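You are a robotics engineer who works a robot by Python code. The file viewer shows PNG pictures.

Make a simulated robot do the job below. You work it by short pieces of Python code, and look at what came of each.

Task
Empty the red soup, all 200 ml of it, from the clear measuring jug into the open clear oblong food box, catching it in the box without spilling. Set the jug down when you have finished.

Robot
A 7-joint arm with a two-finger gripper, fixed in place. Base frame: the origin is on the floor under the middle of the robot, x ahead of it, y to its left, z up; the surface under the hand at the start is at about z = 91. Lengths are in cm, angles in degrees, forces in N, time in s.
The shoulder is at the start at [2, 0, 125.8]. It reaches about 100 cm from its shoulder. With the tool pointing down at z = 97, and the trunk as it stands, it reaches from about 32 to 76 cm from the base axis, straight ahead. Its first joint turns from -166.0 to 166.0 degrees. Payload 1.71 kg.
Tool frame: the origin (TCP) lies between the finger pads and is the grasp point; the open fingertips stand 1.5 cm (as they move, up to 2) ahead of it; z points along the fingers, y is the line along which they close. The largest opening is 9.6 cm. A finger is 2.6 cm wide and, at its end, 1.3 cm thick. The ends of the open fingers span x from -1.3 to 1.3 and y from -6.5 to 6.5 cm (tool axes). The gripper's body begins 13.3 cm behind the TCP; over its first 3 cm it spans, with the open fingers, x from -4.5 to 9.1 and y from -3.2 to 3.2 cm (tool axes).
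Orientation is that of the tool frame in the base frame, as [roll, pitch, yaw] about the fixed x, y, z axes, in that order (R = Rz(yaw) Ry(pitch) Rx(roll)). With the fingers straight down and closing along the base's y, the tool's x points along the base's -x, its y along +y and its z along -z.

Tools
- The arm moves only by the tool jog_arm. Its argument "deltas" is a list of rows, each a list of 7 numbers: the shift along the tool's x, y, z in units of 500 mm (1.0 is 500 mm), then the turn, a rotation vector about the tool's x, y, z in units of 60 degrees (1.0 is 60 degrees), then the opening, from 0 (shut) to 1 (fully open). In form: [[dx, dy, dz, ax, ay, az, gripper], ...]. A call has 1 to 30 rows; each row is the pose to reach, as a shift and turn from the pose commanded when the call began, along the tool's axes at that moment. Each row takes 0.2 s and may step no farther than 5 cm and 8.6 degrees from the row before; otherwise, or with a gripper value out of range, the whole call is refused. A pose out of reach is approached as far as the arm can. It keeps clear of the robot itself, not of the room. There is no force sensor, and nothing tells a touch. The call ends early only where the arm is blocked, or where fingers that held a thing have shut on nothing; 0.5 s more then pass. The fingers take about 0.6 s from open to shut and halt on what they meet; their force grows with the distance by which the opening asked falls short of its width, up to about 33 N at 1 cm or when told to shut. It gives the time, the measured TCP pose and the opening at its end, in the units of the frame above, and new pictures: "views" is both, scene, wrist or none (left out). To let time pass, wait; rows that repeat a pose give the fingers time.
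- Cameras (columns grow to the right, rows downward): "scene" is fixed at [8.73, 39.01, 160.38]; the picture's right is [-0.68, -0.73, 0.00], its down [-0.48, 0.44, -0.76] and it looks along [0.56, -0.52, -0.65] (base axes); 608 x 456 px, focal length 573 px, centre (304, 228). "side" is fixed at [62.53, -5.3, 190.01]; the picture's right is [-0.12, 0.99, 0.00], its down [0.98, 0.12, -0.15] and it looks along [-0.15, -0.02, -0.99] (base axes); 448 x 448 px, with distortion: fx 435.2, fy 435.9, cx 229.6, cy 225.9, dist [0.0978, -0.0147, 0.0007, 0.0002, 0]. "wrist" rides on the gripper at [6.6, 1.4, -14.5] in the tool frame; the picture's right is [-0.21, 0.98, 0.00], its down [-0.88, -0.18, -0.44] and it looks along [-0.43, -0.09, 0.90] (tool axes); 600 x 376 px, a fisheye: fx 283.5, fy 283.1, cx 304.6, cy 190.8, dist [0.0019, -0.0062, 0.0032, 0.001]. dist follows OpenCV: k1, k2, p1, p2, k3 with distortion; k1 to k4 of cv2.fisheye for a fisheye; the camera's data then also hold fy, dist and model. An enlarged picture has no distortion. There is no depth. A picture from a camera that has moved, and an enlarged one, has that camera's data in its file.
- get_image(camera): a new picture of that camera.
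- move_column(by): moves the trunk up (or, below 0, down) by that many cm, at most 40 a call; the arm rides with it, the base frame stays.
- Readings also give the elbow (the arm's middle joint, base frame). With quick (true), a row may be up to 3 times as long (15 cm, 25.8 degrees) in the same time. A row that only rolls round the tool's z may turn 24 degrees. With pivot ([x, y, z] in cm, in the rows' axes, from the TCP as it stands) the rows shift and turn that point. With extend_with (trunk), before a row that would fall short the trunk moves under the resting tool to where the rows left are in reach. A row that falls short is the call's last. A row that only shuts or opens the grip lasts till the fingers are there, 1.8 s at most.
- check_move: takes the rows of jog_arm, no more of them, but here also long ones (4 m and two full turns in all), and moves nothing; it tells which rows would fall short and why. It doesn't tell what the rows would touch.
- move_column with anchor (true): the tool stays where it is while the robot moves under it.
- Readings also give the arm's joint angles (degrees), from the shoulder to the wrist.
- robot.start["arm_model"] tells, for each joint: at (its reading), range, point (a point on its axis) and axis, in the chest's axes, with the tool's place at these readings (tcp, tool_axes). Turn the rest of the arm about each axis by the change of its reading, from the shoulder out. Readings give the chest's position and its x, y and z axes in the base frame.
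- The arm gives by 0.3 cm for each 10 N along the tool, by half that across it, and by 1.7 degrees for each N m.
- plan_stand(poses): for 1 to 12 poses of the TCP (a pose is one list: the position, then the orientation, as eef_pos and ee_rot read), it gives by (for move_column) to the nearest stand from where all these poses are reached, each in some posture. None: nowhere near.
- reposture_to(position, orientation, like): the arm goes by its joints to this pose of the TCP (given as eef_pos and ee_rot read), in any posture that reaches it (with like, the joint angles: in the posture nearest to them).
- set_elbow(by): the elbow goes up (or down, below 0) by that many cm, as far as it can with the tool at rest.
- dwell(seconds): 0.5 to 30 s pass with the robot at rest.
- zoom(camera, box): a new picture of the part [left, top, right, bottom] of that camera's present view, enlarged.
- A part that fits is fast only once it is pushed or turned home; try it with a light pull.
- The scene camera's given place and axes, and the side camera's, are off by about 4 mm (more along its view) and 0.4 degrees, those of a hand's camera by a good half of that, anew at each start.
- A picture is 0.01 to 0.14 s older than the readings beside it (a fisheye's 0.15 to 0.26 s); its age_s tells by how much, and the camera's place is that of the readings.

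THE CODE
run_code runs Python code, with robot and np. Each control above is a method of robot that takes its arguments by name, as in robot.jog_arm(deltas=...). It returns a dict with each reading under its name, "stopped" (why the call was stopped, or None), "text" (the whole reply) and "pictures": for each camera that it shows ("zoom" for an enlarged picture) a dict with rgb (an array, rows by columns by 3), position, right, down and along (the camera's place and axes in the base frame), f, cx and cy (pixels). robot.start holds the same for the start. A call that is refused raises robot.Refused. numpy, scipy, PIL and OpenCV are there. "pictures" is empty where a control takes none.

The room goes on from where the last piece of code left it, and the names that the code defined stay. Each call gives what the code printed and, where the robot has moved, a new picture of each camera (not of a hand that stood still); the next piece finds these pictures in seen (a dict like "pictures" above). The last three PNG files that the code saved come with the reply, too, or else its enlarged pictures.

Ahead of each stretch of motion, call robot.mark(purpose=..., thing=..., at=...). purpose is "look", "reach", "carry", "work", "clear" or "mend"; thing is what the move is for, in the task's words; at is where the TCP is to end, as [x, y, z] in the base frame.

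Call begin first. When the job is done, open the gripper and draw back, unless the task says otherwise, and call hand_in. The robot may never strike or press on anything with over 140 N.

Request:
begin()

```text
The code runs in /workdir/runs/start0.
t: 0.0
eef_pos: [53.89, -24.61, 127.96]
ee_rot: [180.0, 0.0, -180.0]
finger_gap: 9.57
joint angles: [19.6, 27.1, -10.5, 78.7, 5.4, 73.9, -30.5]
elbow: [22.16, -7.9, 159.84]
trunk travel left (down, up): [-33.7, 4.9]
chest position: [2.1, -0.03, 125.76]
chest axes: [[0.9999, -0.0002, -0.0167], [0.0002, 1.0, 0.0], [0.0167, 0.0, 0.9999]]
at 0 s; pictures: scene, wrist, side
```

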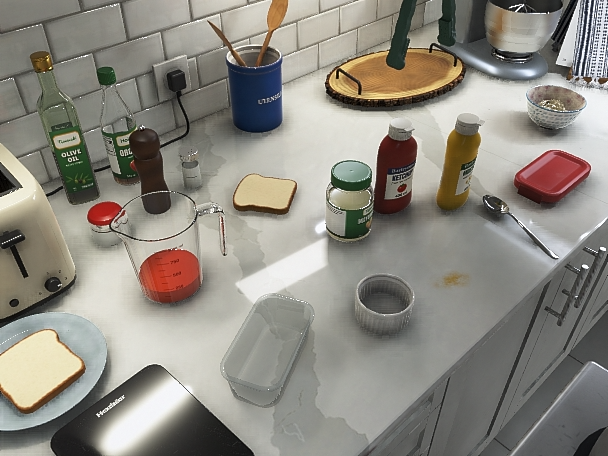

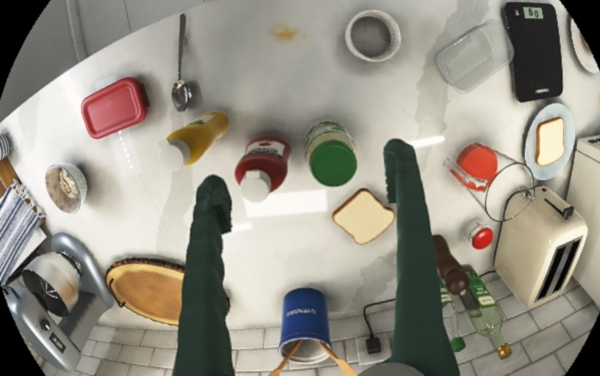

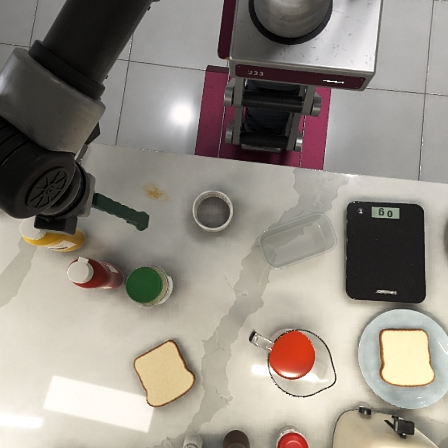

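```python
from PIL import Image
import cv2, json
print(robot.start.keys())
print(robot.start['arm_model'])
for k,p in robot.start['pictures'].items():
    print(k,{a:b for a,b in p.items() if a!='rgb'})
Z={}
Z['sj']=robot.zoom(camera='scene',box=[95,170,245,320])['pictures']['zoom']
Z['tj']=robot.zoom(camera='side',box=[235,305,350,420])['pictures']['zoom']
Z['wj']=robot.zoom(camera='wrist',box=[430,125,550,245])['pictures']['zoom']
for k,p in Z.items():
    print(k,p['rgb'].shape,{a:b for a,b in p.items() if a!='rgb'})
```

```text
dict_keys(['stopped', 'text', 't', 'eef_pos', 'ee_rot', 'finger_gap', 'joint angles', 'elbow', 'trunk travel left (down, up)', 'chest position', 'chest axes', 'pictures', 'arm_model'])
{'at': [19.63, 27.08, -10.51, 78.71, 5.43, 73.86, -30.5], 'range': [[-164.0, 164.0], [-84.0, 118.0], [-147.0, 147.0], [2.0, 147.0], [-164.0, 164.0], [-115.0, 115.0], [-172.0, 172.0]], 'point': [[0.19, 0.0, -16.89], [-0.1, 0.0, 0.04], [4.9, -1.84, 10.88], [19.54, -7.95, 34.49], [29.56, -13.43, 35.5], [48.76, -24.6, 29.75], [48.99, -24.6, 22.75]], 'axis': [[0.0167, 0.0, -0.9999], [0.3358, 0.9419, 0.0056], [0.414, -0.1529, 0.8974], [0.4845, 0.8715, -0.075], [0.8367, -0.4868, -0.2508], [0.5065, 0.8621, 0.0167], [0.0328, 0.0001, -0.9995]], 'slides': [False, False, False, False, False, False, False], 'tcp': [49.6, -24.6, 4.06], 'tool_axes': [[-0.9995, -0.0009, -0.0328], [-0.0009, 1.0, 0.0001], [0.0328, 0.0001, -0.9995]]}
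scene {'position': array([  8.73,  39.01, 160.38]), 'right': array([-0.6804, -0.7329,  0.    ]), 'down': array([-0.4765,  0.4424, -0.7598]), 'along': array([ 0.5568, -0.5169, -0.6502]), 'f': 572.6, 'cx': 304.0, 'cy': 228.0, 'age_s': 0.109}
wrist {'position': array([ 47.32, -23.26, 142.63]), 'right': array([ 2.049e-01,  9.788e-01, -4.000e-04]), 'down': array([ 0.8762, -0.1833,  0.4457]), 'along': array([ 0.4361, -0.0917, -0.8951]), 'f': 283.5, 'cx': 304.6, 'cy': 190.8, 'fy': 283.1, 'dist': array([ 0.0019, -0.0062,  0.0032,  0.001 ]), 'model': 'fisheye', 'age_s': 0.207}
side {'position': array([ 62.53,  -5.3 , 190.01]), 'right': array([-0.1224,  0.9925,  0.    ]), 'down': array([ 0.9808,  0.121 , -0.1528]), 'along': array([-0.1516, -0.0187, -0.9883]), 'f': 435.2, 'cx': 229.6, 'cy': 225.9, 'fy': 435.9, 'dist': array([ 0.0978, -0.0147,  0.0007,  0.0002,  0.    ]), 'model': 'radial', 'age_s': 0.104}
sj (456, 608, 3) {'position': array([  8.73,  39.01, 160.38]), 'right': array([-0.6804, -0.7329,  0.    ]), 'down': array([-0.4765,  0.4424, -0.7598]), 'along': array([ 0.5568, -0.5169, -0.6502]), 'f': 1740.8, 'cx': 711.4, 'cy': 176.3, 'age_s': 0.109}
tj (448, 448, 3) {'position': array([ 62.53,  -5.3 , 190.01]), 'right': array([-0.1224,  0.9925,  0.    ]), 'down': array([ 0.9808,  0.121 , -0.1528]), 'along': array([-0.1516, -0.0187, -0.9883]), 'f': 1712.6, 'cx': -20.9, 'cy': -304.0, 'age_s': 0.104}
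wj (600, 600, 3) {'position': array([ 47.32, -23.26, 142.63]), 'right': array([ 2.049e-01,  9.788e-01, -4.000e-04]), 'down': array([ 0.8762, -0.1833,  0.4457]), 'along': array([ 0.4361, -0.0917, -0.8951]), 'f': 816.3, 'cx': -386.6, 'cy': 324.1, 'age_s': 0.207}
at 0 s; pictures: 002_zoom.png, 003_zoom.png, 004_zoom.png
```

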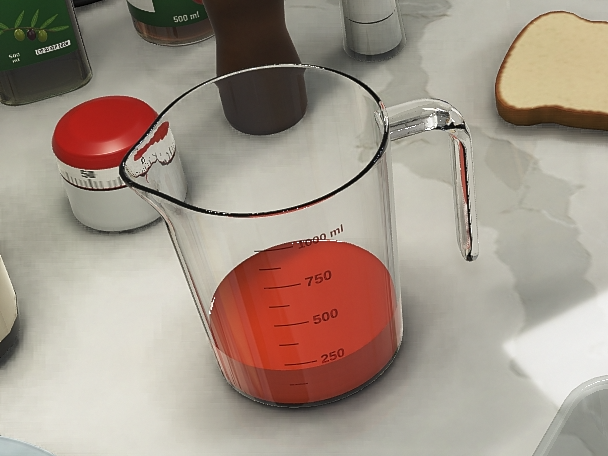

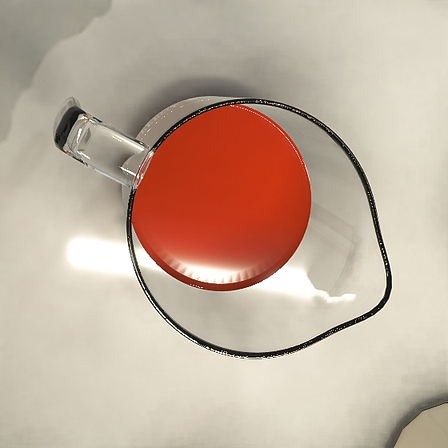

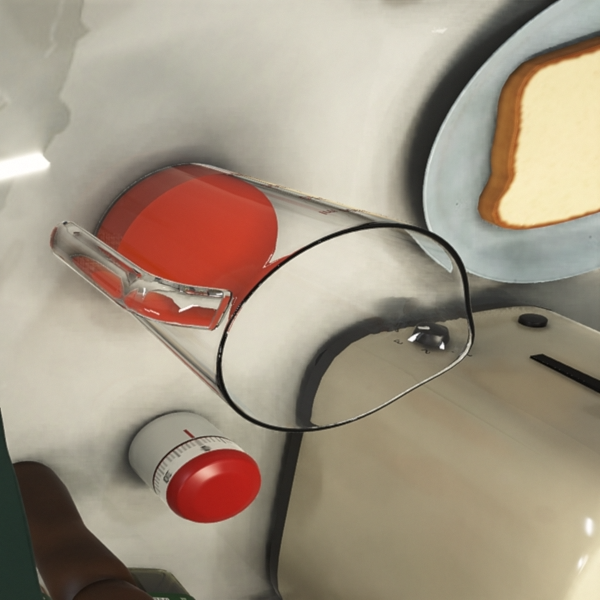

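```python
Z['sb']=robot.zoom(camera='scene',box=[195,280,355,420])['pictures']['zoom']
Z['tb']=robot.zoom(camera='side',box=[245,190,350,295])['pictures']['zoom']
Z['wb']=robot.zoom(camera='wrist',box=[420,5,530,110])['pictures']['zoom']
def ray(p,u,v):
    x=(u-p['cx'])/p['f']; y=(v-p['cy'])/p.get('fy',p['f'])
    if 'dist' in p:
        K=np.array([[p['f'],0,p['cx']],[0,p['fy'],p['cy']],[0,0,1]])
        pt=np.array([[[u,v]]],float)
        if p['model']=='fisheye': x,y=cv2.fisheye.undistortPoints(pt,K,np.array(p['dist']))[0,0]
        else: x,y=cv2.undistortPoints(pt,K,np.array(p['dist']))[0,0]
    d=np.array(p['right'])*x+np.array(p['down'])*y+np.array(p['along'])
    return np.array(p['position']),d/np.linalg.norm(d)
def atz(p,u,v,z):
    o,d=ray(p,u,v); return o+d*(z-o[2])/d[2]
def tri(*obs):
    A=np.zeros((3,3));b=np.zeros(3);rs=[]
    for p,u,v in obs:
        o,d=ray(p,u,v);M=np.eye(3)-np.outer(d,d);A+=M;b+=M@o;rs.append((o,M))
    X=np.linalg.solve(A,b)
    return X.round(2),[round(float(np.linalg.norm(M@(X-o))),2) for o,M in rs]
def proj(p,X):
    X=np.atleast_2d(X)-np.array(p['position'])
    c=np.stack([X@p['right'],X@p['down'],X@p['along']],1)
    K=np.array([[p['f'],0,p['cx']],[0,p.get('fy',p['f']),p['cy']],[0,0,1]])
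    if 'dist' in p:
        if p['model']=='fisheye': return cv2.fisheye.projectPoints(c[None].astype(float),np.zeros(3),np.zeros(3),K,np.array(p['dist']))[0].reshape(-1,2)
        return cv2.projectPoints(c,np.zeros(3),np.zeros(3),K,np.array(p['dist']))[0].reshape(-1,2)
    return np.stack([K[0,0]*c[:,0]/c[:,2]+K[0,2],K[1,1]*c[:,1]/c[:,2]+K[1,2]],1)
print('spout',tri((Z['sj'],122,174),(Z['tj'],387,298),(Z['wj'],465,259)))
print('spout2',tri((Z['sj'],122,174),(Z['tj'],387,298),(Z['wj'],470,345)))
print('spout3',tri((Z['sj'],122,174),(Z['tj'],387,298)))
print('handle tip',tri((Z['sj'],471,260),(Z['wj'],57,232)))
print('handle root',tri((Z['sj'],386,118),(Z['tj'],142,166),(Z['wj'],226,309)))
```

```text
spout (array([ 74.32,  16.3 , 104.55]), [1.37, 1.67, 2.81])
spout2 (array([ 75.84,  16.03, 105.15]), [0.07, 0.14, 0.12])
spout3 (array([ 75.94,  15.98, 104.96]), [0.05, 0.05])
handle tip (array([70.35,  0.55, 93.41]), [0.31, 0.31])
handle root (array([ 71.3 ,   3.77, 104.67]), [0.11, 0.05, 0.12])
at 0 s; pictures: 005_zoom.png, 006_zoom.png, 007_zoom.png
```

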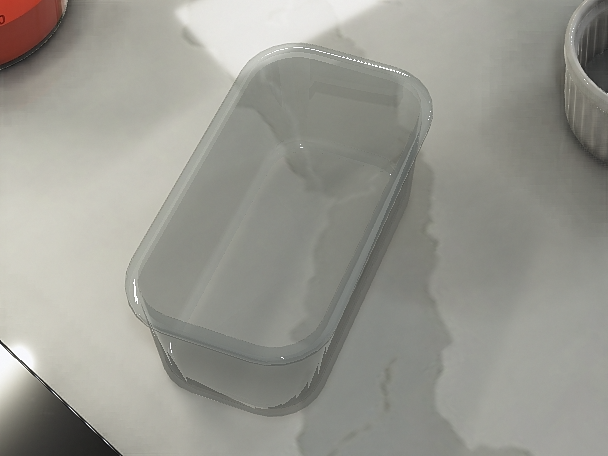

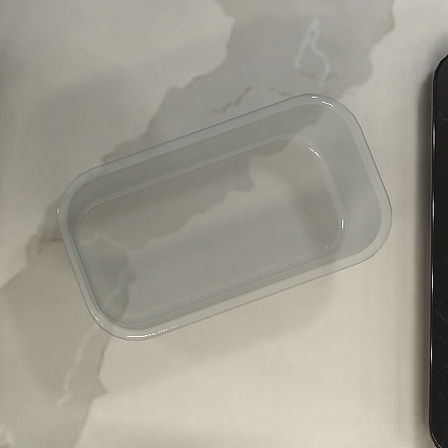

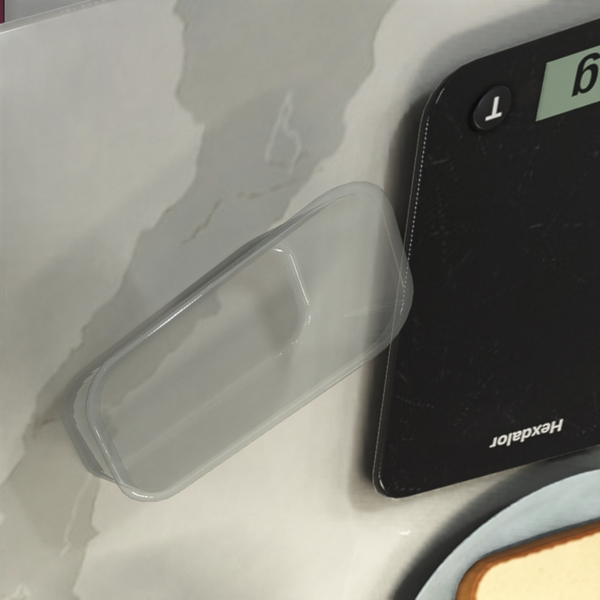

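```python
np.set_printoptions(precision=2,suppress=True,linewidth=160)
import matplotlib
```

```text
Traceback (most recent call last):
  File "code3", line 3, in <module>
    import matplotlib
ModuleNotFoundError: No module named 'matplotlib'
at 0 s; pictures: none, as the robot has not moved
```

```python
np.set_printoptions(precision=2,suppress=True,linewidth=160)
from scipy.optimize import least_squares
boxpts={'sb':[(300,43),(350,55),(400,68),(425,88),(432,115),(400,186),(370,253),(335,330),(318,355),(280,366),(220,352),(165,333),(135,313),(126,280),(150,226),(200,141),(240,75),(265,50)],
'tb':[(57,210),(66,185),(85,171),(150,147),(220,122),(295,96),(325,96),(348,110),(370,155),(390,205),(389,235),(368,258),(300,283),(220,312),(150,337),(120,338),(95,318),(75,268)],
'wb':[(355,181),(380,191),(398,235),(412,285),(405,320),(385,348),(280,419),(175,490),(145,501),(120,487),(100,446),(86,405),(97,372),(125,342),(220,270),(320,196)]}
def rrect(P,cx,cy,th,a,b,r):
    d=P[:,:2]-[cx,cy];u=abs(d@[np.cos(th),np.sin(th)])-(a-r);v=abs(d@[-np.sin(th),np.cos(th)])-(b-r)
    return np.hypot(np.maximum(u,0),np.maximum(v,0))+np.minimum(np.maximum(u,v),0)-r
def f(x):
    return np.concatenate([rrect(np.array([atz(Z[k],u,v,x[6]) for u,v in pts]),*x[:6]) for k,pts in boxpts.items()])
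s=least_squares(f,[48,8,1.9,8,4.5,2,97]);print(s.x,np.degrees(s.x[2]),s.fun.std());BOX=s.x
rim={'sj':[(300,66),(340,72),(370,92),(386,125),(376,162),(345,190),(300,208),(250,215),(200,210),(190,92),(230,74),(265,67)],
'tj':[(240,101),(200,111),(165,135),(138,175),(129,220),(138,270),(165,315),(205,346),(255,356),(290,112),(330,132),(355,162)],
'wj':[(218,370),(228,325),(260,283),(300,252),(350,231),(235,410),(270,427),(310,429)]}
def f(x):
    return np.concatenate([np.linalg.norm(np.array([atz(Z[k],u,v,x[3]) for u,v in pts])[:,:2]-x[:2],axis=1)-x[2] for k,pts in rim.items()])
s=least_squares(f,[73,9,6,105]);print(s.x,s.fun.std(),s.fun);RIM=s.x
liq={'sj':[(300,241),(350,246),(385,270),(394,300),(380,335),(340,362),(290,371),(245,365),(215,345),(212,300),(240,265)],
'tj':[(311,200),(300,155),(270,120),(225,104),(180,123),(134,205),(150,252),(185,282),(225,291),(270,277),(300,243)]}
def f(x):
    return np.concatenate([np.linalg.norm(np.array([atz(Z[k],u,v,x[3]) for u,v in pts])[:,:2]-x[:2],axis=1)-x[2] for k,pts in liq.items()])
s=least_squares(f,[73,9,5,94]);print(s.x,s.fun.std(),s.fun);LIQ=s.x
base=[(402,345),(385,378),(350,399),(300,407),(255,401),(228,384)]
for z in (90.5,91,91.5):
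    P=np.array([atz(Z['sj'],u,v,z) for u,v in base]);print(z,np.linalg.norm(P[:,:2]-RIM[:2],axis=1))
Z['sh']=robot.zoom(camera='scene',box=[180,190,256,266])['pictures']['zoom']
Z['th']=robot.zoom(camera='side',box=[235,315,295,375])['pictures']['zoom']
Z['wh']=robot.zoom(camera='wrist',box=[436,145,496,205])['pictures']['zoom']
S=robot.start['pictures']
print('stain',tri((S['scene'],452,279),(S['side'],153,191),(S['wrist'],286,34)))
```

```text
[49.54  7.93  2.04  8.18  4.55  2.49 96.33] 116.67826876938993 0.16627829947737952
[ 73.53   9.33   5.92 105.14] 0.16523171365493983 [-0.09  0.07 -0.04  0.03  0.24  0.29  0.17  0.06  0.06 -0.08 -0.06 -0.09  0.1   0.15  0.17  0.16  0.09 -0.03 -0.08 -0.05 -0.15 -0.14 -0.03 -0.09 -0.04 -0.17
 -0.34 -0.36 -0.34  0.16  0.2   0.24]
[73.58  9.41  4.97 93.27] 0.14282721856221603 [ 0.22  0.1   0.04  0.09  0.25  0.19 -0.    0.03  0.09 -0.04  0.07 -0.06 -0.06 -0.02 -0.   -0.46 -0.17 -0.07 -0.04 -0.02 -0.04 -0.08]
90.5 [5.19 5.43 5.31 5.01 5.05 5.1 ]
91 [5.38 5.79 5.76 5.47 5.4  5.28]
91.5 [5.6  6.17 6.22 5.93 5.76 5.5 ]
stain (array([ 41.62, -25.65,  90.85]), [0.09, 0.32, 0.37])
at 0 s; pictures: 008_zoom.png, 009_zoom.png, 010_zoom.png
```

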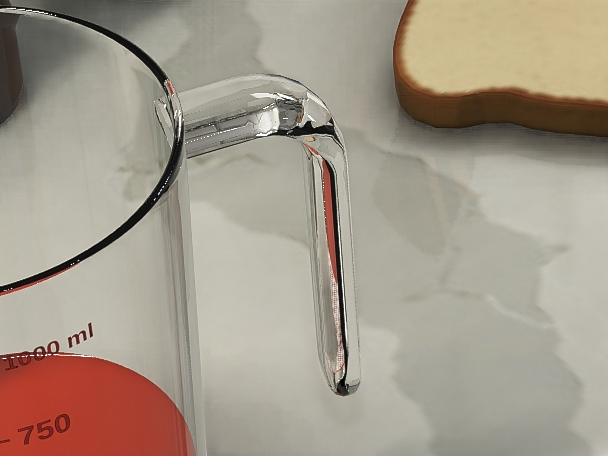

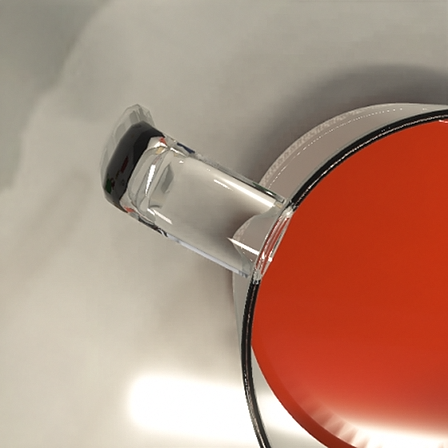

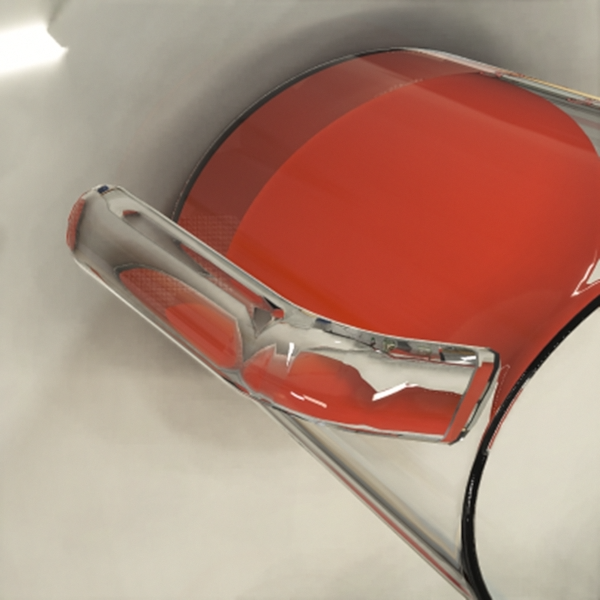

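```python
C=np.array([73.55,9.35])
# handle edges in top view
for z in (104,):
    a=[atz(Z['th'],u,v,z) for u,v in [(290,203),(170,140),(252,279),(135,216)]]
    print(np.array(a)); 
    print(np.degrees(np.arctan2(*(a[0]-a[1])[1::-1])),np.degrees(np.arctan2(*(a[2]-a[3])[1::-1])),np.linalg.norm(a[0]-a[2]))
    sp=atz(Z['tj'],387,298,105.1);m=(a[1]+a[3])/2;print(sp,m,np.degrees(np.arctan2(*(sp-m)[1::-1])))
th=np.radians(69.3);es=np.array([np.cos(th),np.sin(th),0]);et=np.array([np.sin(th),-np.cos(th),0])
def onplane(p,u,v,off=0):
    o,d=ray(p,u,v);c=np.r_[C,0]+et*off;X=o+d*((c-o)@et)/(d@et);return np.array([-(X-c)@es,X[2]])
for nm,(u,v) in dict(tip=(343,395),outlow=(360,380),inlow=(319,360),outmid=(354,260),inmid=(312,260),outtop=(346,150),intop=(304,155),top=(260,74),under=(240,145)).items():
    print(nm,[onplane(Z['sh'],u,v,o) for o in (-0.8,0,0.8)])
print('tip',tri((Z['sh'],341,385),(Z['wh'],85,225),(Z['th'],128,145)))
print('mayo',tri((S['scene'],351,171),(S['side'],144,285),(S['wrist'],333,163)))
print('ketchup',tri((S['scene'],401,124),(S['side'],79,272),(S['wrist'],255,187)))
print('mustard',tri((S['scene'],468,118),(S['wrist'],171,158)))
print('ramekin',tri((S['scene'],384,293),(S['side'],212,210),(S['wrist'],373,35)))
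print('pepper',tri((S['scene'],143,130),(S['side'],236,443)))
print('timer',tri((S['scene'],104,211),(S['side'],293,445),(S['wrist'],482,238)))
print('salt',tri((S['scene'],188,152),(S['side'],192,446)))
print('bread',tri((S['scene'],265,191),(S['side'],165,373),(S['wrist'],363,216)))
a=robot.zoom(camera='scene',box=[370,0,476,80]);b=robot.zoom(camera='side',box=[0,120,170,290]);c=robot.zoom(camera='wrist',box=[160,110,460,370])
```

```text
[[ 70.49   4.19 104.  ]
 [ 69.3    0.97 104.  ]
 [ 72.48   3.43 104.  ]
 [ 71.3    0.3  104.  ]]
69.8090560930364 69.31394986359766 2.129830019347367
[ 75.89  15.9  105.1 ] [ 70.3    0.63 104.  ] 69.87924080927515
tip [array([ 9.32, 93.89]), array([ 9.48, 93.13]), array([ 9.64, 92.38])]
outlow [array([ 9.85, 94.28]), array([10.01, 93.53]), array([10.18, 92.78])]
inlow [array([ 8.77, 95.42]), array([ 8.92, 94.68]), array([ 9.08, 93.94])]
outmid [array([10.08, 98.68]), array([10.24, 97.98]), array([10.41, 97.28])]
inmid [array([ 8.93, 99.06]), array([ 9.08, 98.36]), array([ 9.24, 97.67])]
outtop [array([ 10.21, 102.52]), array([ 10.38, 101.87]), array([ 10.55, 101.21])]
intop [array([  9.07, 102.7 ]), array([  9.23, 102.05]), array([  9.39, 101.39])]
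top [array([  8.2 , 105.68]), array([  8.35, 105.06]), array([  8.49, 104.43])]
under [array([  7.43, 103.55]), array([  7.57, 102.9 ]), array([  7.71, 102.26])]
tip (array([70.52,  0.52, 93.63]), [0.31, 0.41, 0.12])
mayo (array([ 62.81, -22.2 , 103.66]), [0.08, 0.13, 0.12])
ketchup (array([ 61.8 , -33.17, 109.  ]), [0.19, 0.13, 0.12])
mustard (array([ 54.98, -43.47, 109.07]), [0.16, 0.16])
ramekin (array([ 44.93, -11.43,  95.07]), [0.06, 0.02, 0.07])
pepper (array([ 87.97,   0.25, 109.81]), [1.71, 1.71])
timer (array([90.51, 10.78, 96.39]), [0.58, 0.52, 0.39])
salt (array([91.89, -8.49, 99.79]), [0.56, 0.56])
bread (array([ 80.7 , -17.28,  91.89]), [0.19, 0.29, 0.3])
at 0 s; pictures: 011_zoom.png, 012_zoom.png, 013_zoom.png
```

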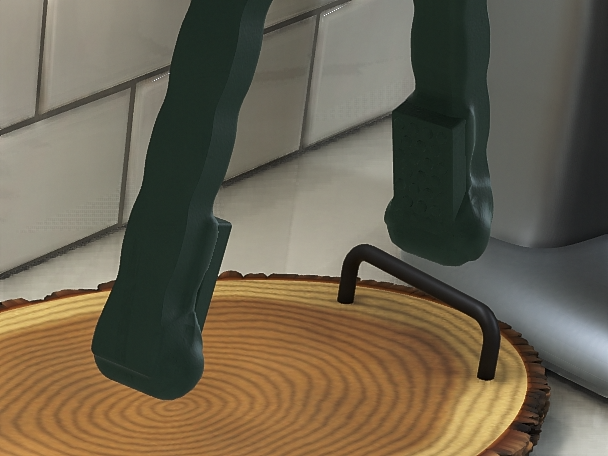

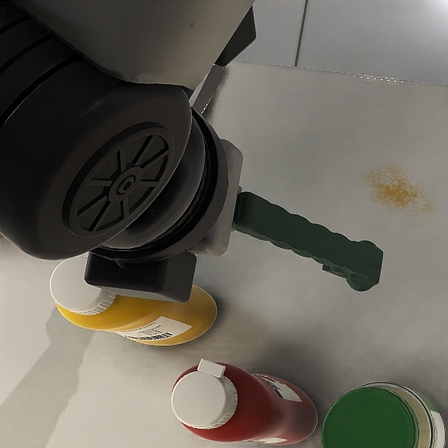

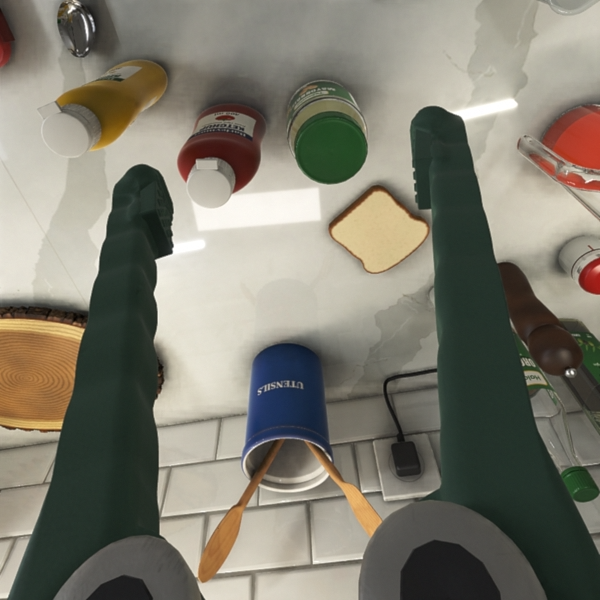

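```python
from scipy.spatial.transform import Rotation as Rot, Slerp
pa,pb,pc=a['pictures']['zoom'],b['pictures']['zoom'],c['pictures']['zoom']
P0=np.array(robot.start['eef_pos']);R0=Rot.from_euler('xyz',robot.start['ee_rot'],degrees=True).as_matrix()
def atx(p,u,v,x):
    o,d=ray(p,u,v); return o+d*(x-o[0])/d[0]
print(R0.T@(tri((pa,393,110),(pc,171,251))[0]-P0))
print(R0.T@(tri((pa,395,198),(pc,165,180))[0]-P0))
for uv,x in [((393,110),.85),((452,128),-.85),((455,222),-.85),((395,200),.85),((231,223),-.85),((203,346),-.85),((93,350),1.3),((170,398),-1.3),((390,240),1.3),((470,263),-1.3)]:
    print(uv,R0.T@(atx(pa,*uv,P0[0]+x)-P0))
AM=robot.start['arm_model']
CH=np.array(robot.start['chest position']);CA=np.array(robot.start['chest axes']).T
def fk(q,dz=0,allp=False):
    R=np.eye(3);t=np.zeros(3);pts=[]
    for i in range(7):
        p=np.array(AM['point'][i]);ax=np.array(AM['axis'][i]);ax=ax/np.linalg.norm(ax)
        pts.append(R@p+t)
        Ri=Rot.from_rotvec(ax*np.radians(q[i]-AM['at'][i])).as_matrix()
        t=t+R@(p-Ri@p);R=R@Ri
    P=CH+[0,0,dz]+CA@(R@np.array(AM['tcp'])+t);RR=CA@R@np.array(AM['tool_axes']).T
    if allp: return P,RR,[CH+[0,0,dz]+CA@p for p in pts]
    return P,RR
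print(fk(AM['at'],allp=True)); print(P0,R0,robot.start['elbow'])
```

```text
[-0.53 -4.16 -2.69]
[ 0.66 -4.08 -0.68]
(393, 110) [-0.85 -4.96 -2.32]
(452, 128) [ 0.85 -5.07 -2.32]
(455, 222) [ 0.85 -5.9   0.27]
(395, 200) [-0.85 -5.66  0.15]
(231, 223) [ 0.85  3.41 -2.3 ]
(203, 346) [0.85 3.91 0.54]
(93, 350) [-1.3   5.31  0.92]
(170, 398) [1.3  5.54 1.17]
(390, 240) [-1.3  -6.4   1.53]
(470, 263) [ 1.3  -6.19  1.28]
(array([ 51.76, -24.64, 128.99]), array([[-1.  , -0.  ,  0.02],
       [-0.  ,  1.  ,  0.  ],
       [-0.02,  0.  , -1.  ]]), [array([  2.01,  -0.03, 108.87]), array([  2.  ,  -0.03, 125.8 ]), array([  7.18,  -1.87, 136.56]), array([ 22.21,  -7.98, 159.92]), array([ 32.25, -13.47, 160.76]), array([ 51.35, -24.64, 154.69]), array([ 51.46, -24.64, 147.69])])
[ 53.89 -24.61 127.96] [[-1. -0. -0.]
 [-0.  1.  0.]
 [ 0.  0. -1.]] [22.16, -7.9, 159.84]
at 0 s; pictures: none, as the robot has not moved
```

```python
print('tip corner -x',tri((pa,160,385),(pb,382,252)))
print('tip corner +x',tri((pa,93,352),(pb,376,285)))
print('expected',P0+R0@[1.3,6.4,1.0],P0+R0@[-1.3,6.4,1.0])
def draw(p,polys,name,scale=1):
    im=np.ascontiguousarray(p['rgb']).copy()
    if scale!=1: im=cv2.resize(im,None,fx=scale,fy=scale,interpolation=cv2.INTER_CUBIC)
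    for P,col in polys:
        uv=proj(p,np.array(P,float))*scale
        cv2.polylines(im,[np.round(uv*16).astype(np.int32)],False,col,1,cv2.LINE_AA,4)
    if name: Image.fromarray(im).save(name)
    return im
def fingerpolys(P,R,g):
    out=[]
    for s in (1,-1):
        out.append(([P+R@np.array(v) for v in [(-1.3,s*g/2,1.5),(1.3,s*g/2,1.5),(1.3,s*(g/2+1.7),1.5),(-1.3,s*(g/2+1.7),1.5),(-1.3,s*g/2,1.5)]],(255,255,0)))
    return out
for p,n in ((pa,'a.png'),(pb,'b.png'),(pc,'c.png')): draw(p,fingerpolys(P0,R0,9.6),n)
```

```text
tip corner -x (array([ 52.72, -18.5 , 127.21]), [0.19, 0.19])
tip corner +x (array([ 54.66, -18.46, 127.4 ]), [0.11, 0.11])
expected [ 52.59 -18.21 126.96] [ 55.19 -18.21 126.96]
at 0 s; pictures: a.png, b.png, c.png
```

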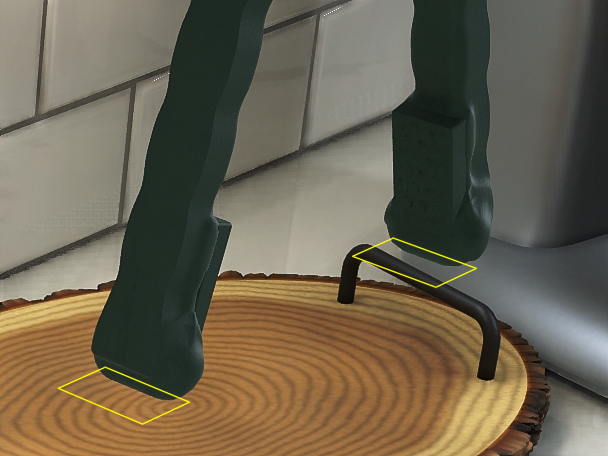

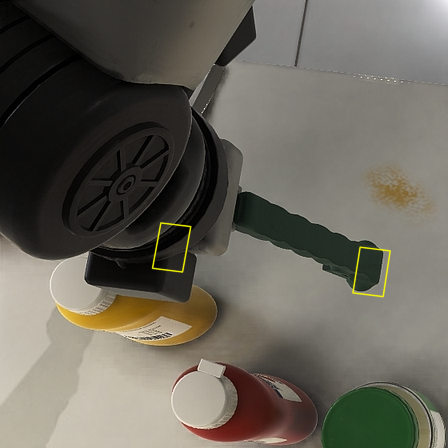

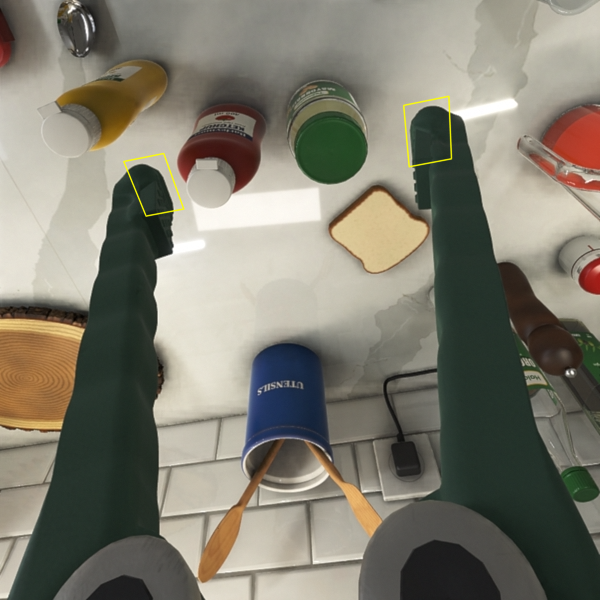

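```python
RC=Rot.from_euler('y',0.0165).as_matrix()
def fk2(q,dz=0):
    P,R,pts=fk(q,dz,True);return RC@P,RC@R,[RC@p for p in pts]
print(fk2(AM['at'])[0])
lo,hi=np.array(AM['range']).T
def ik(P,R,q0,dz=0):
    def f(q):
        p,r,_=fk2(q,dz);return np.r_[p-P,Rot.from_matrix(r@R.T).as_rotvec()*40,(q-q0)*0.004]
    s=least_squares(f,np.clip(q0,lo+.1,hi-.1),bounds=(lo,hi),max_nfev=30);return s.x,np.linalg.norm(s.fun[:6])
PSI0=69.7;ZT=90.8;HJ=14.3
def Rjug(psi,tilt):  # jug frame: x to the spout, z up its axis
    return Rot.from_euler('ZY',[psi,tilt],degrees=True).as_matrix()
def grasp(beta,flip=False):
    b=np.radians(beta);z=np.array([0,-np.cos(b),-np.sin(b)]);y=np.array([1.,0,0])*(-1 if flip else 1);return np.stack([np.cross(y,z),y,z],1)
G=np.array([-9.6,0,99.4-ZT]);LIP=np.array([7.0,0,HJ]);J0=np.r_[C,ZT]
# volume held against tilt
g=np.mgrid[-7:7:.1,-6:6:.1,0.3:HJ:.1].reshape(3,-1).T
r=4.8+(g[:,2]/HJ)*0.9;ang=np.arctan2(g[:,1],g[:,0]);r=r+1.15*np.exp(-(ang/0.35)**2)*np.clip((g[:,2]-(HJ-3))/3,0,1)**1.5
g=g[np.hypot(g[:,0],g[:,1])<r];print(len(g)*1e-3)
for t in range(55,95,5):
    up=Rjug(0,t)[2];print(t,round(((g@up)<max(LIP@up,np.array([5.5,0,HJ-3])@up)).sum()*1e-3),end='; ')
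print()
BC=np.array([49.54,7.93]);eb=np.array([np.cos(np.radians(116.7)),np.sin(np.radians(116.7))])
for beta,flip,psi in [(45,False,116.7),(45,False,100),(35,True,110)]:
    Rg=grasp(beta,flip);q=np.array(AM['at']);Pg=J0+Rjug(PSI0,0)@G;R1=Rjug(PSI0,0)@Rg
    sl=Slerp([0,1],Rot.from_matrix([R0,R1]))
    for s in np.linspace(0,1,8): q,e=ik(P0+(Pg-P0)*s,sl(s).as_matrix(),q)
    print(beta,flip,psi,'grasp',q.round(),round(e,2))
    L0=J0+Rjug(PSI0,0)@LIP+[0,0,6];L1=np.r_[BC-2*eb,103]
    for s in np.linspace(0,1,6):
        Rj=Rjug(PSI0+(psi-PSI0)*s,50*s);q,e=ik(L0+(L1-L0)*s+Rj@(G-LIP),Rj@Rg,q)
    for t in range(50,125,10):
        Rj=Rjug(psi,t);P=np.r_[L1[:2],max(99,103-(t-50)*.2)]+Rj@(G-LIP);q,e=ik(P,Rj@Rg,q);pts=fk2(q)[2]
        print(t,P,q.round(),round(e,2),'elbow',pts[3].round(),'wrist',pts[5].round())
```

```text
[ 53.88 -24.64 128.12]
1222.906
55 350; 60 242; 65 158; 70 106; 75 62; 80 28; 85 6; 90 4; 
45 False 116.7 grasp [-21.  52. -18. 108.  30. -20.   3.] 0.0
50 [ 57.19  -7.29 112.05] [-25.  38. -36. 144.  -4. -60. -35.] 0.0 elbow [ 30.   9. 155.] wrist [ 35.  -3. 124.]
60 [ 56.39  -5.68 112.53] [-32.  43. -37. 147.   8. -68. -42.] 0.0 elbow [ 31.  14. 153.] wrist [ 33.   0. 122.]
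70 [ 55.4   -3.71 112.65] [-39.  49. -36. 147.  21. -75. -46.] 0.61 elbow [ 31.  19. 149.] wrist [ 32.   4. 119.]
80 [ 54.26  -1.45 114.36] [-45.  53. -34. 147.  33. -79. -53.] 1.1 elbow [ 30.  23. 147.] wrist [ 31.   7. 117.]
90 [ 53.     1.05 115.6 ] [-51.  57. -33. 147.  44. -84. -58.] 0.93 elbow [ 28.  26. 145.] wrist [ 29.  10. 115.]
100 [ 51.67   3.7  116.34] [-57.  61. -31. 147.  54. -89. -62.] 0.17 elbow [ 26.  30. 142.] wrist [ 28.  12. 113.]
110 [ 50.29   6.43 116.55] [-61.  66. -30. 145.  64. -93. -67.] 0.0 elbow [ 25.  32. 138.] wrist [ 26.  14. 110.]
120 [ 48.93   9.15 116.23] [-65.  72. -28. 142.  72. -97. -73.] 0.0 elbow [ 23.  35. 135.] wrist [ 26.  15. 107.]
45 False 100 grasp [-21.  52. -18. 108.  30. -20.   3.] 0.0
50 [ 53.05  -8.67 112.05] [-42.  41. -44. 147.  17. -51. -30.] 0.28 elbow [ 28.  17. 154.] wrist [ 33.   2. 124.]
60 [ 52.74  -6.89 112.53] [-51.  48. -46. 147.  30. -53. -35.] 0.22 elbow [ 27.  23. 150.] wrist [ 32.   6. 122.]
70 [ 52.35  -4.72 112.65] [-59.  56. -47. 146.  42. -54. -41.] 0.0 elbow [ 25.  28. 146.] wrist [ 31.   9. 119.]
80 [ 51.91  -2.22 114.36] [-67.  60. -49. 144.  54. -52. -51.] 0.0 elbow [ 21.  32. 143.] wrist [ 31.  12. 118.]
90 [ 51.43   0.53 115.6 ] [-74.  65. -49. 142.  67. -52. -62.] 0.0 elbow [ 18.  35. 140.] wrist [ 30.  15. 116.]
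100 [ 50.91   3.45 116.34] [-78.  70. -49. 139.  77. -55. -73.] 0.0 elbow [ 15.  37. 137.] wrist [ 30.  18. 113.]
110 [ 50.38   6.46 116.55] [-81.  75. -47. 135.  86. -59. -84.] 0.0 elbow [ 13.  39. 134.] wrist [ 30.  20. 110.]
120 [ 49.85   9.46 116.23] [-83.  79. -45. 131.  92. -65. -94.] 0.0 elbow [ 12.  39. 130.] wrist [ 29.  22. 107.]
35 True 110 grasp [ -16.   54.   -9.  111. -146.   40.   -3.] 0.0
50 [ 55.58  -7.99 112.05] [  71.   96.   87.  147. -164.   86. -150.] 0.95 elbow [ 21. -37. 121.] wrist [ 33.  -5. 122.]
60 [ 54.97  -6.29 112.53] [  36.   48.   43.  147. -164.   86.  -94.] 2.53 elbow [ 32. -17. 150.] wrist [ 33.   0. 121.]
70 [ 54.21  -4.23 112.65] [  12.   47.   18.  147. -164.   96.  -82.] 2.15 elbow [ 36.  -5. 150.] wrist [ 32.   2. 117.]
80 [ 53.34  -1.84 114.36] [   1.   49.   13.  147. -155.  104.  -84.] 2.5 elbow [ 37.   1. 149.] wrist [ 31.   5. 116.]
90 [ 52.39   0.79 115.6 ] [  -9.   51.   10.  147. -147.  111.  -87.] 2.25 elbow [ 38.   6. 147.] wrist [ 29.   8. 114.]
100 [ 51.37   3.58 116.34] [ -22.   54.    3.  147. -137.  115.  -85.] 1.49 elbow [ 37.  13. 146.] wrist [ 28.  11. 113.]
110 [ 50.33   6.45 116.55] [ -36.   58.   -6.  147. -128.  115.  -83.] 0.3 elbow [ 34.  21. 143.] wrist [ 26.  12. 111.]
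120 [ 49.29   9.3  116.23] [ -45.   63.  -11.  145. -120.  115.  -85.] 0.0 elbow [ 31.  26. 140.] wrist [ 25.  14. 109.]
at 0 s; pictures: none, as the robot has not moved
```

```python
CMD=[P0.copy(),R0.copy()]
def rows(poses):
    P,R=CMD
    return [list(map(float,np.r_[R.T@(p-P)/50,np.degrees(Rot.from_matrix(R.T@r).as_rotvec())/60,g])) for p,r,g in poses]
G=np.array([-9.6,0,98.3-ZT])
for beta,psi in [(55,116.7),(55,110),(50,108)]:
    Rg=grasp(beta);q=np.array(AM['at']);Pg=J0+Rjug(PSI0,0)@G;R1=Rjug(PSI0,0)@Rg
    ps=[(Pg-R1[:,2]*8,R1,.3),(Pg,R1,.3)]
    sl=Slerp([0,1],Rot.from_matrix([R0,R1]))
    for s in np.linspace(0,1,8): q,e=ik(P0+(Pg-P0)*s,sl(s).as_matrix(),q)
    print(beta,psi,'grasp',Pg,q.round(),round(e,2))
    L0=J0+Rjug(PSI0,0)@LIP+[0,0,6];L1=np.r_[BC-2.3*eb,103]
    for s in np.linspace(0,1,6):
        Rj=Rjug(PSI0+(psi-PSI0)*s,50*s);P=L0+(L1-L0)*s+Rj@(G-LIP);q,e=ik(P,Rj@Rg,q);ps.append((P,Rj@Rg,0))
    for t in range(60,125,10):
        Rj=Rjug(psi,t);P=np.r_[L1[:2],max(99,103-(t-50)*.2)]+Rj@(G-LIP);q,e=ik(P,Rj@Rg,q);pts=fk2(q)[2];ps.append((P,Rj@Rg,0))
        print(t,P,q.round(),round(e,2),'elbow',pts[3].round(),'wrist',pts[5].round())
    print(robot.check_move(deltas=rows(ps))['text'])
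```

```text
55 116.7 grasp [70.22  0.35 98.3 ] [-21.  53. -21. 102.  24.  -4.   9.] 0.0
60 [ 56.95  -6.8  111.98] [-48.  50. -52. 142.  12. -50. -32.] 0.0 elbow [ 28.  22. 150.] wrist [ 36.   3. 123.]
70 [ 56.    -4.91 112.27] [-56.  58. -53. 143.  26. -54. -35.] 0.0 elbow [ 27.  28. 145.] wrist [ 34.   6. 119.]
80 [ 54.88  -2.68 114.17] [-65.  64. -55. 144.  38. -54. -40.] 0.0 elbow [ 23.  32. 141.] wrist [ 32.   9. 118.]
90 [ 53.63  -0.2  115.6 ] [-72.  71. -55. 143.  51. -54. -47.] 0.0 elbow [ 19.  36. 136.] wrist [ 31.  12. 116.]
100 [ 52.29   2.47 116.53] [-79.  78. -54. 142.  64. -54. -55.] 0.0 elbow [ 15.  38. 132.] wrist [ 30.  14. 113.]
110 [ 50.89   5.24 116.92] [-83.  83. -52. 139.  76. -57. -66.] 0.0 elbow [ 12.  40. 128.] wrist [ 29.  16. 110.]
120 [ 49.49   8.03 116.78] [-86.  89. -50. 135.  87. -62. -76.] 0.0 elbow [ 10.  40. 124.] wrist [ 28.  18. 106.]
every row is in reach
55 110 grasp [70.22  0.35 98.3 ] [-21.  53. -21. 102.  24.  -4.   9.] 0.0
60 [ 55.43  -7.46 111.98] [-55.  54. -57. 142.  17. -43. -26.] 0.0 elbow [ 26.  26. 147.] wrist [ 35.   5. 123.]
70 [ 54.7   -5.46 112.27] [-64.  64. -59. 142.  29. -42. -29.] 0.0 elbow [ 23.  32. 141.] wrist [ 34.   8. 119.]
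80 [ 53.85  -3.13 114.17] [-74.  73. -63. 142.  41. -38. -34.] 0.0 elbow [ 18.  36. 135.] wrist [ 33.  11. 118.]
90 [ 52.9   -0.51 115.6 ] [-83.  84. -66. 141.  53. -31. -41.] 0.0 elbow [ 13.  39. 128.] wrist [ 32.  14. 116.]
100 [ 51.88   2.29 116.53] [-91.  96. -69. 138.  69. -24. -54.] 0.0 elbow [  7.  40. 120.] wrist [ 31.  17. 113.]
110 [ 50.82   5.21 116.92] [-94.  98. -65. 135.  91. -31. -78.] 0.0 elbow [  5.  40. 118.] wrist [ 30.  19. 110.]
120 [ 49.75   8.14 116.78] [-95. 100. -60. 131. 102. -41. -91.] 0.0 elbow [  4.  39. 117.] wrist [ 30.  20. 106.]
every row is in reach
50 108 grasp [70.22  0.35 98.3 ] [-21.  53. -20. 105.  27. -13.   6.] 0.0
60 [ 54.96  -7.62 111.98] [-48.  50. -49. 145.  20. -52. -33.] 0.0 elbow [ 28.  22. 150.] wrist [ 34.   3. 122.]
70 [ 54.3   -5.6  112.27] [-57.  58. -50. 145.  32. -54. -37.] 0.0 elbow [ 26.  28. 145.] wrist [ 33.   7. 119.]
80 [ 53.53  -3.24 114.17] [-65.  63. -52. 144.  45. -53. -44.] 0.0 elbow [ 22.  32. 141.] wrist [ 32.  10. 118.]
90 [ 52.67  -0.59 115.6 ] [-73.  69. -53. 143.  57. -52. -52.] 0.0 elbow [ 19.  36. 138.] wrist [ 31.  13. 116.]
100 [ 51.75   2.25 116.53] [-79.  75. -53. 141.  70. -53. -63.] 0.0 elbow [ 15.  38. 134.] wrist [ 30.  16. 113.]
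110 [ 50.79   5.2  116.92] [-82.  80. -51. 137.  81. -56. -74.] 0.0 elbow [ 12.  39. 130.] wrist [ 29.  18. 110.]
120 [ 49.83   8.17 116.78] [-85.  85. -49. 134.  89. -61. -84.] 0.0 elbow [ 10.  40. 127.] wrist [ 29.  19. 107.]
every row is in reach
at 0 s; pictures: scene, wrist, side
```

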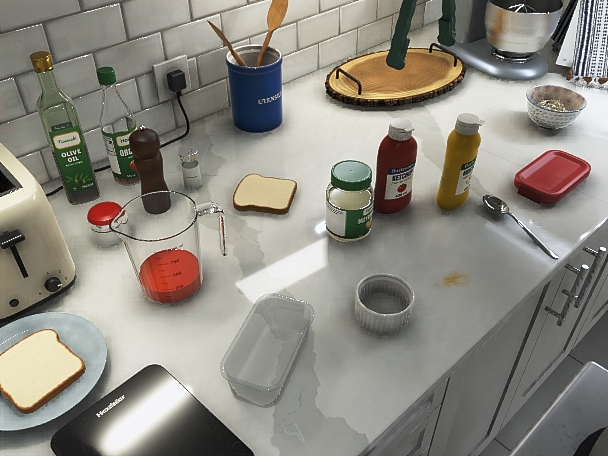

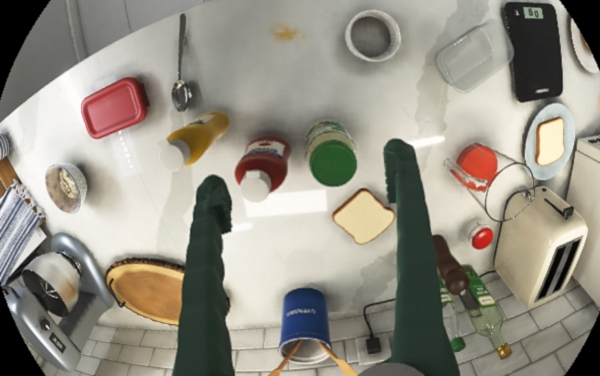

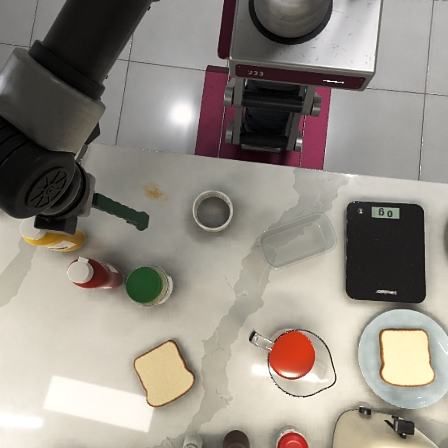

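```python
BETA=52;Rg=grasp(BETA);Pg=J0+Rjug(PSI0,0)@G;R1=Rjug(PSI0,0)@Rg
def ease(s): return s*s*(3-2*s)
def meas(r): return np.array(r['eef_pos']),Rot.from_euler('xyz',r['ee_rot'],degrees=True).as_matrix()
def go(poses,**k):
    global LAST
    r=robot.jog_arm(deltas=rows(poses),**k);LAST=r
    CMD[0],CMD[1]=np.array(poses[-1][0]),np.array(poses[-1][1])
    p,R=meas(r)
    print(r['text']);print('stopped',r['stopped'],'err',p-CMD[0],np.degrees(Rot.from_matrix(R@CMD[1].T).as_rotvec()))
    return r
Ppre=Pg-R1[:,2]*6.5;Pc=Ppre-R1[:,2]*9
sl=Slerp([0,1],Rot.from_matrix([R0,R1]));ps=[];N=14
for i in range(1,N+1):
    s=ease(i/N);ps.append(((1-s)**2*P0+2*s*(1-s)*Pc+s*s*Ppre,sl(min(1,s*1.03)).as_matrix(),1-(1-.32)*min(1,s*1.3)))
robot.mark(purpose='reach',thing='clear measuring jug (handle)',at=Pg.round(1).tolist())
r=go(ps)
```

```text
t: 4.0
eef_pos: [66.46, 1.81, 103.5]
ee_rot: [180.0, 38.0, 159.5]
finger_gap: 3.12
joint angles: [-29.7, 45.5, -28.1, 111.9, 11.1, -7.2, 24.2]
elbow: [29.99, 13.96, 151.53]
joints allow a turn about the tool's z of: [230.0, -330.0]
trunk travel left (down, up): [-33.7, 4.9]
chest position: [2.08, -0.03, 125.76]
chest axes: [[0.9999, -0.0002, -0.0165], [0.0002, 1.0, 0.0], [0.0165, 0.0, 0.9999]]
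stopped None err [-0.01  0.08  0.08] [ 0.   0.  -0.2]
at 4 s; pictures: scene, wrist, side
```

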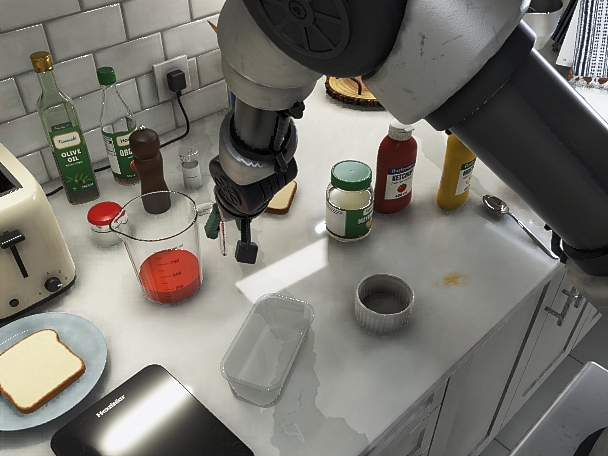

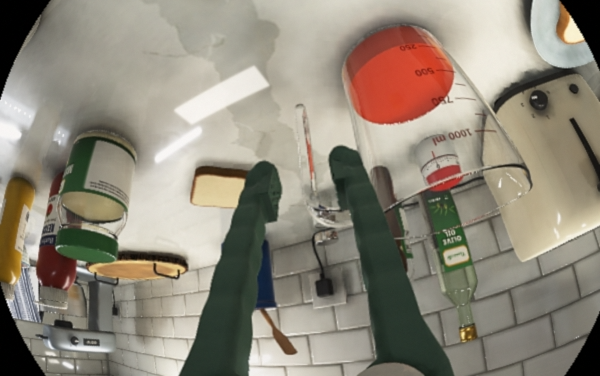

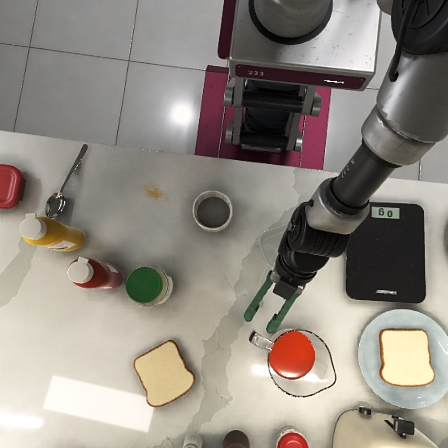

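```python
w=robot.zoom(camera='wrist',box=[230,85,390,245])['pictures']['zoom']
t=robot.zoom(camera='side',box=[230,290,310,370])['pictures']['zoom']
def jugpolys(J,Rj):
    a=np.linspace(-np.pi,np.pi,73);rr=5.92+1.1*np.exp(-(a/.35)**2)
    out=[np.c_[rr*np.cos(a),rr*np.sin(a),a*0+HJ],np.c_[5*np.cos(a),5*np.sin(a),a*0],np.array([[-5.8,0,13.1],[-8.6,0,13.1],[-9.5,0,12.5],[-9.8,0,11.3],[-9.45,0,2.6]])]
    return [(J+o@Rj.T,(0,255,255)) for o in out]
Pm,Rm=meas(LAST)
pol=jugpolys(J0,Rjug(PSI0,0))+fingerpolys(Pm,Rm,3.12)+fingerpolys(Pg,R1,3.12)
draw(w,pol,'a.png');draw(t,pol,'b.png');draw(seen['wrist'],pol,'c.png',2)
```

```text
at 4 s; pictures: a.png, b.png, c.png
```

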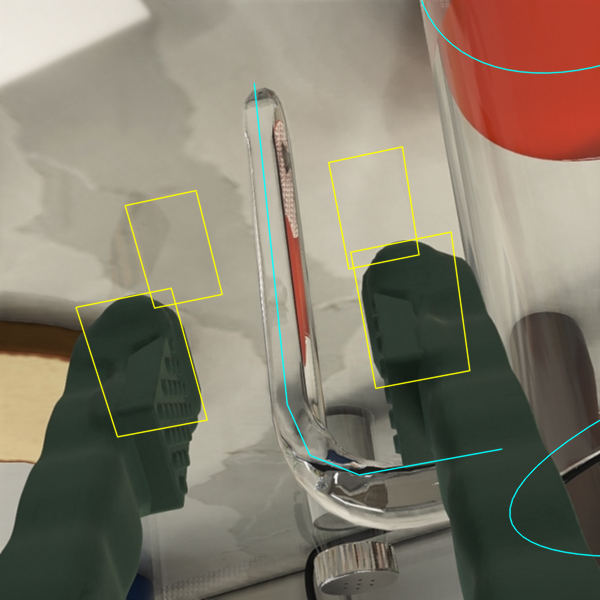

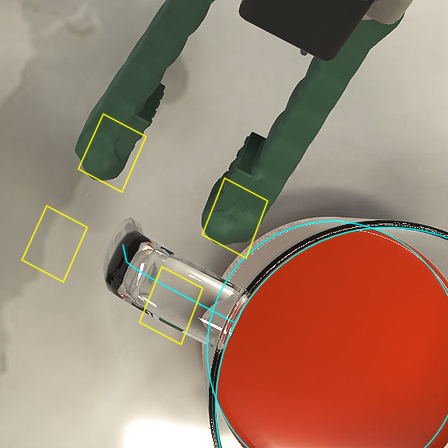

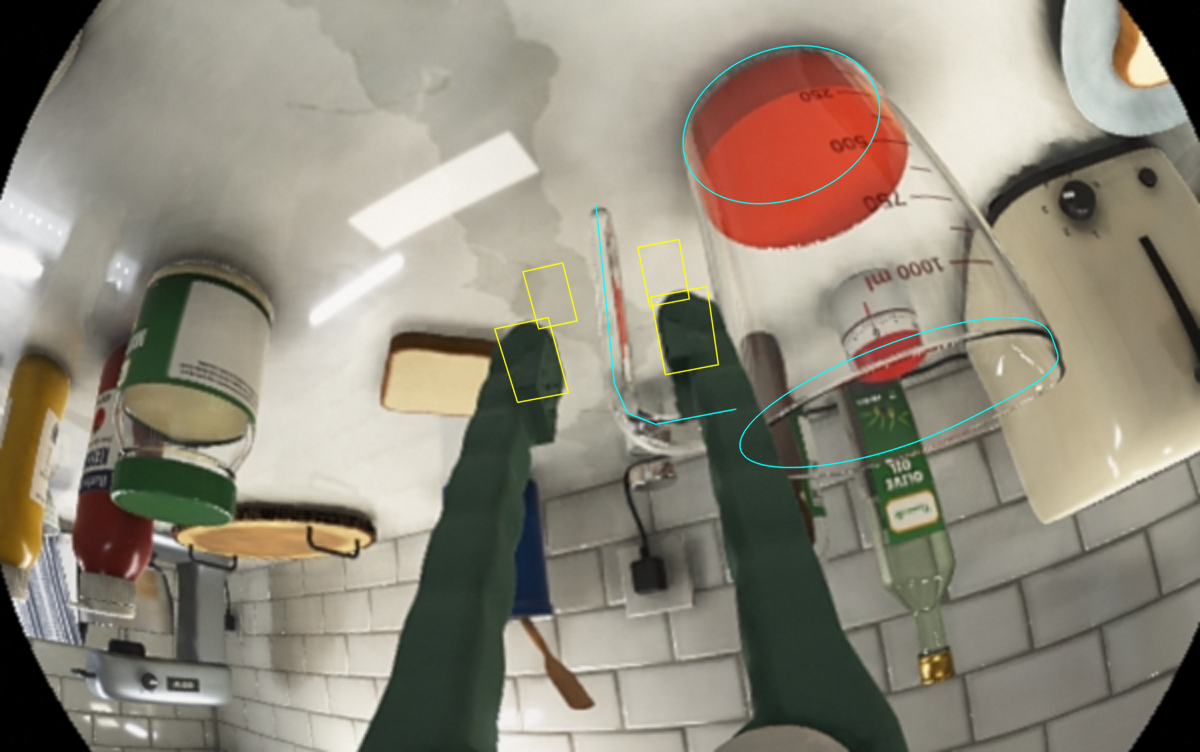

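```python
W1=seen['wrist']
w2=robot.zoom(camera='wrist',box=[375,120,545,270])['pictures']['zoom']
for nm,uv in dict(tip=(262,88),a=(265,140),b=(276,250),c=(295,380),top=(380,528)).items(): print(nm,[onplane(w,*uv,o) for o in (-.8,0,.8)])
print('tip',tri((w,262,92),(Z['th'],128,145),(Z['wh'],85,225)))
print('spout',tri((W1,531,178),(Z['tj'],387,298),(Z['wj'],470,345)))
```

```text
tip [array([ 9.22, 94.44]), array([ 9.27, 93.68]), array([ 9.32, 92.92])]
a [array([ 9.34, 95.96]), array([ 9.4 , 95.27]), array([ 9.45, 94.58])]
b [array([ 9.48, 98.93]), array([ 9.53, 98.37]), array([ 9.59, 97.82])]
c [array([  9.49, 102.04]), array([  9.55, 101.63]), array([  9.61, 101.22])]
top [array([  8.37, 105.32]), array([  8.38, 105.07]), array([  8.39, 104.81])]
tip (array([70.57,  0.55, 93.73]), [0.17, 0.17, 0.32])
spout (array([ 75.92,  16.36, 104.81]), [0.34, 0.37, 0.18])
at 4 s; pictures: 022_zoom.png
```

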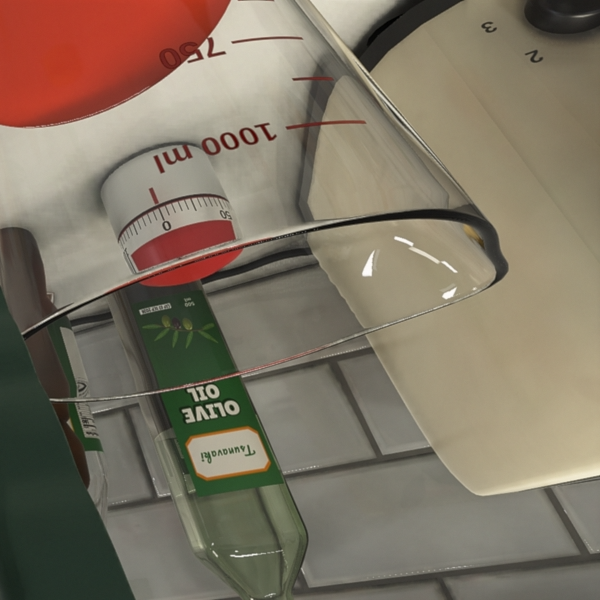

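```python
Z['w2']=w2
rim2=dict(rim);rim2['w2']=[(30,333),(100,297),(170,267),(240,243),(300,228),(60,399),(120,397),(190,385),(260,368),(320,350)]
def f(x):
    out=[]
    a=np.linspace(-np.pi,np.pi,1441);Q=np.c_[x[0]+x[2]*np.cos(a),x[1]+x[2]*np.sin(a),a*0+x[3]]
    for k,pts in rim2.items():
        for u,v in pts:
            o,d=ray(Z[k],u,v);out.append(np.linalg.norm(np.cross(Q-o,d),axis=1).min()*(2 if k=='w2' else 1))
    return np.array(out)
s=least_squares(f,RIM,diff_step=1e-4);print(s.x,s.fun)
print('spout',tri((w2,503,258),(Z['tj'],387,298),(Z['wj'],470,345)))
```

```text
[ 73.38   9.3    5.91 105.58] [0.34 0.23 0.26 0.01 0.33 0.41 0.36 0.31 0.31 0.27 0.29 0.33 0.01 0.07 0.12 0.16 0.12 0.04 0.02 0.04 0.07 0.26 0.15 0.21 0.19 0.11 0.02 0.08 0.17 0.28 0.15
 0.05 0.25 0.29 0.18 0.07 0.04 0.07 0.1  0.11 0.15 0.22]
spout (array([ 75.86,  16.25, 105.03]), [0.33, 0.33, 0.08])
at 4 s; pictures: none, as the robot has not moved
```

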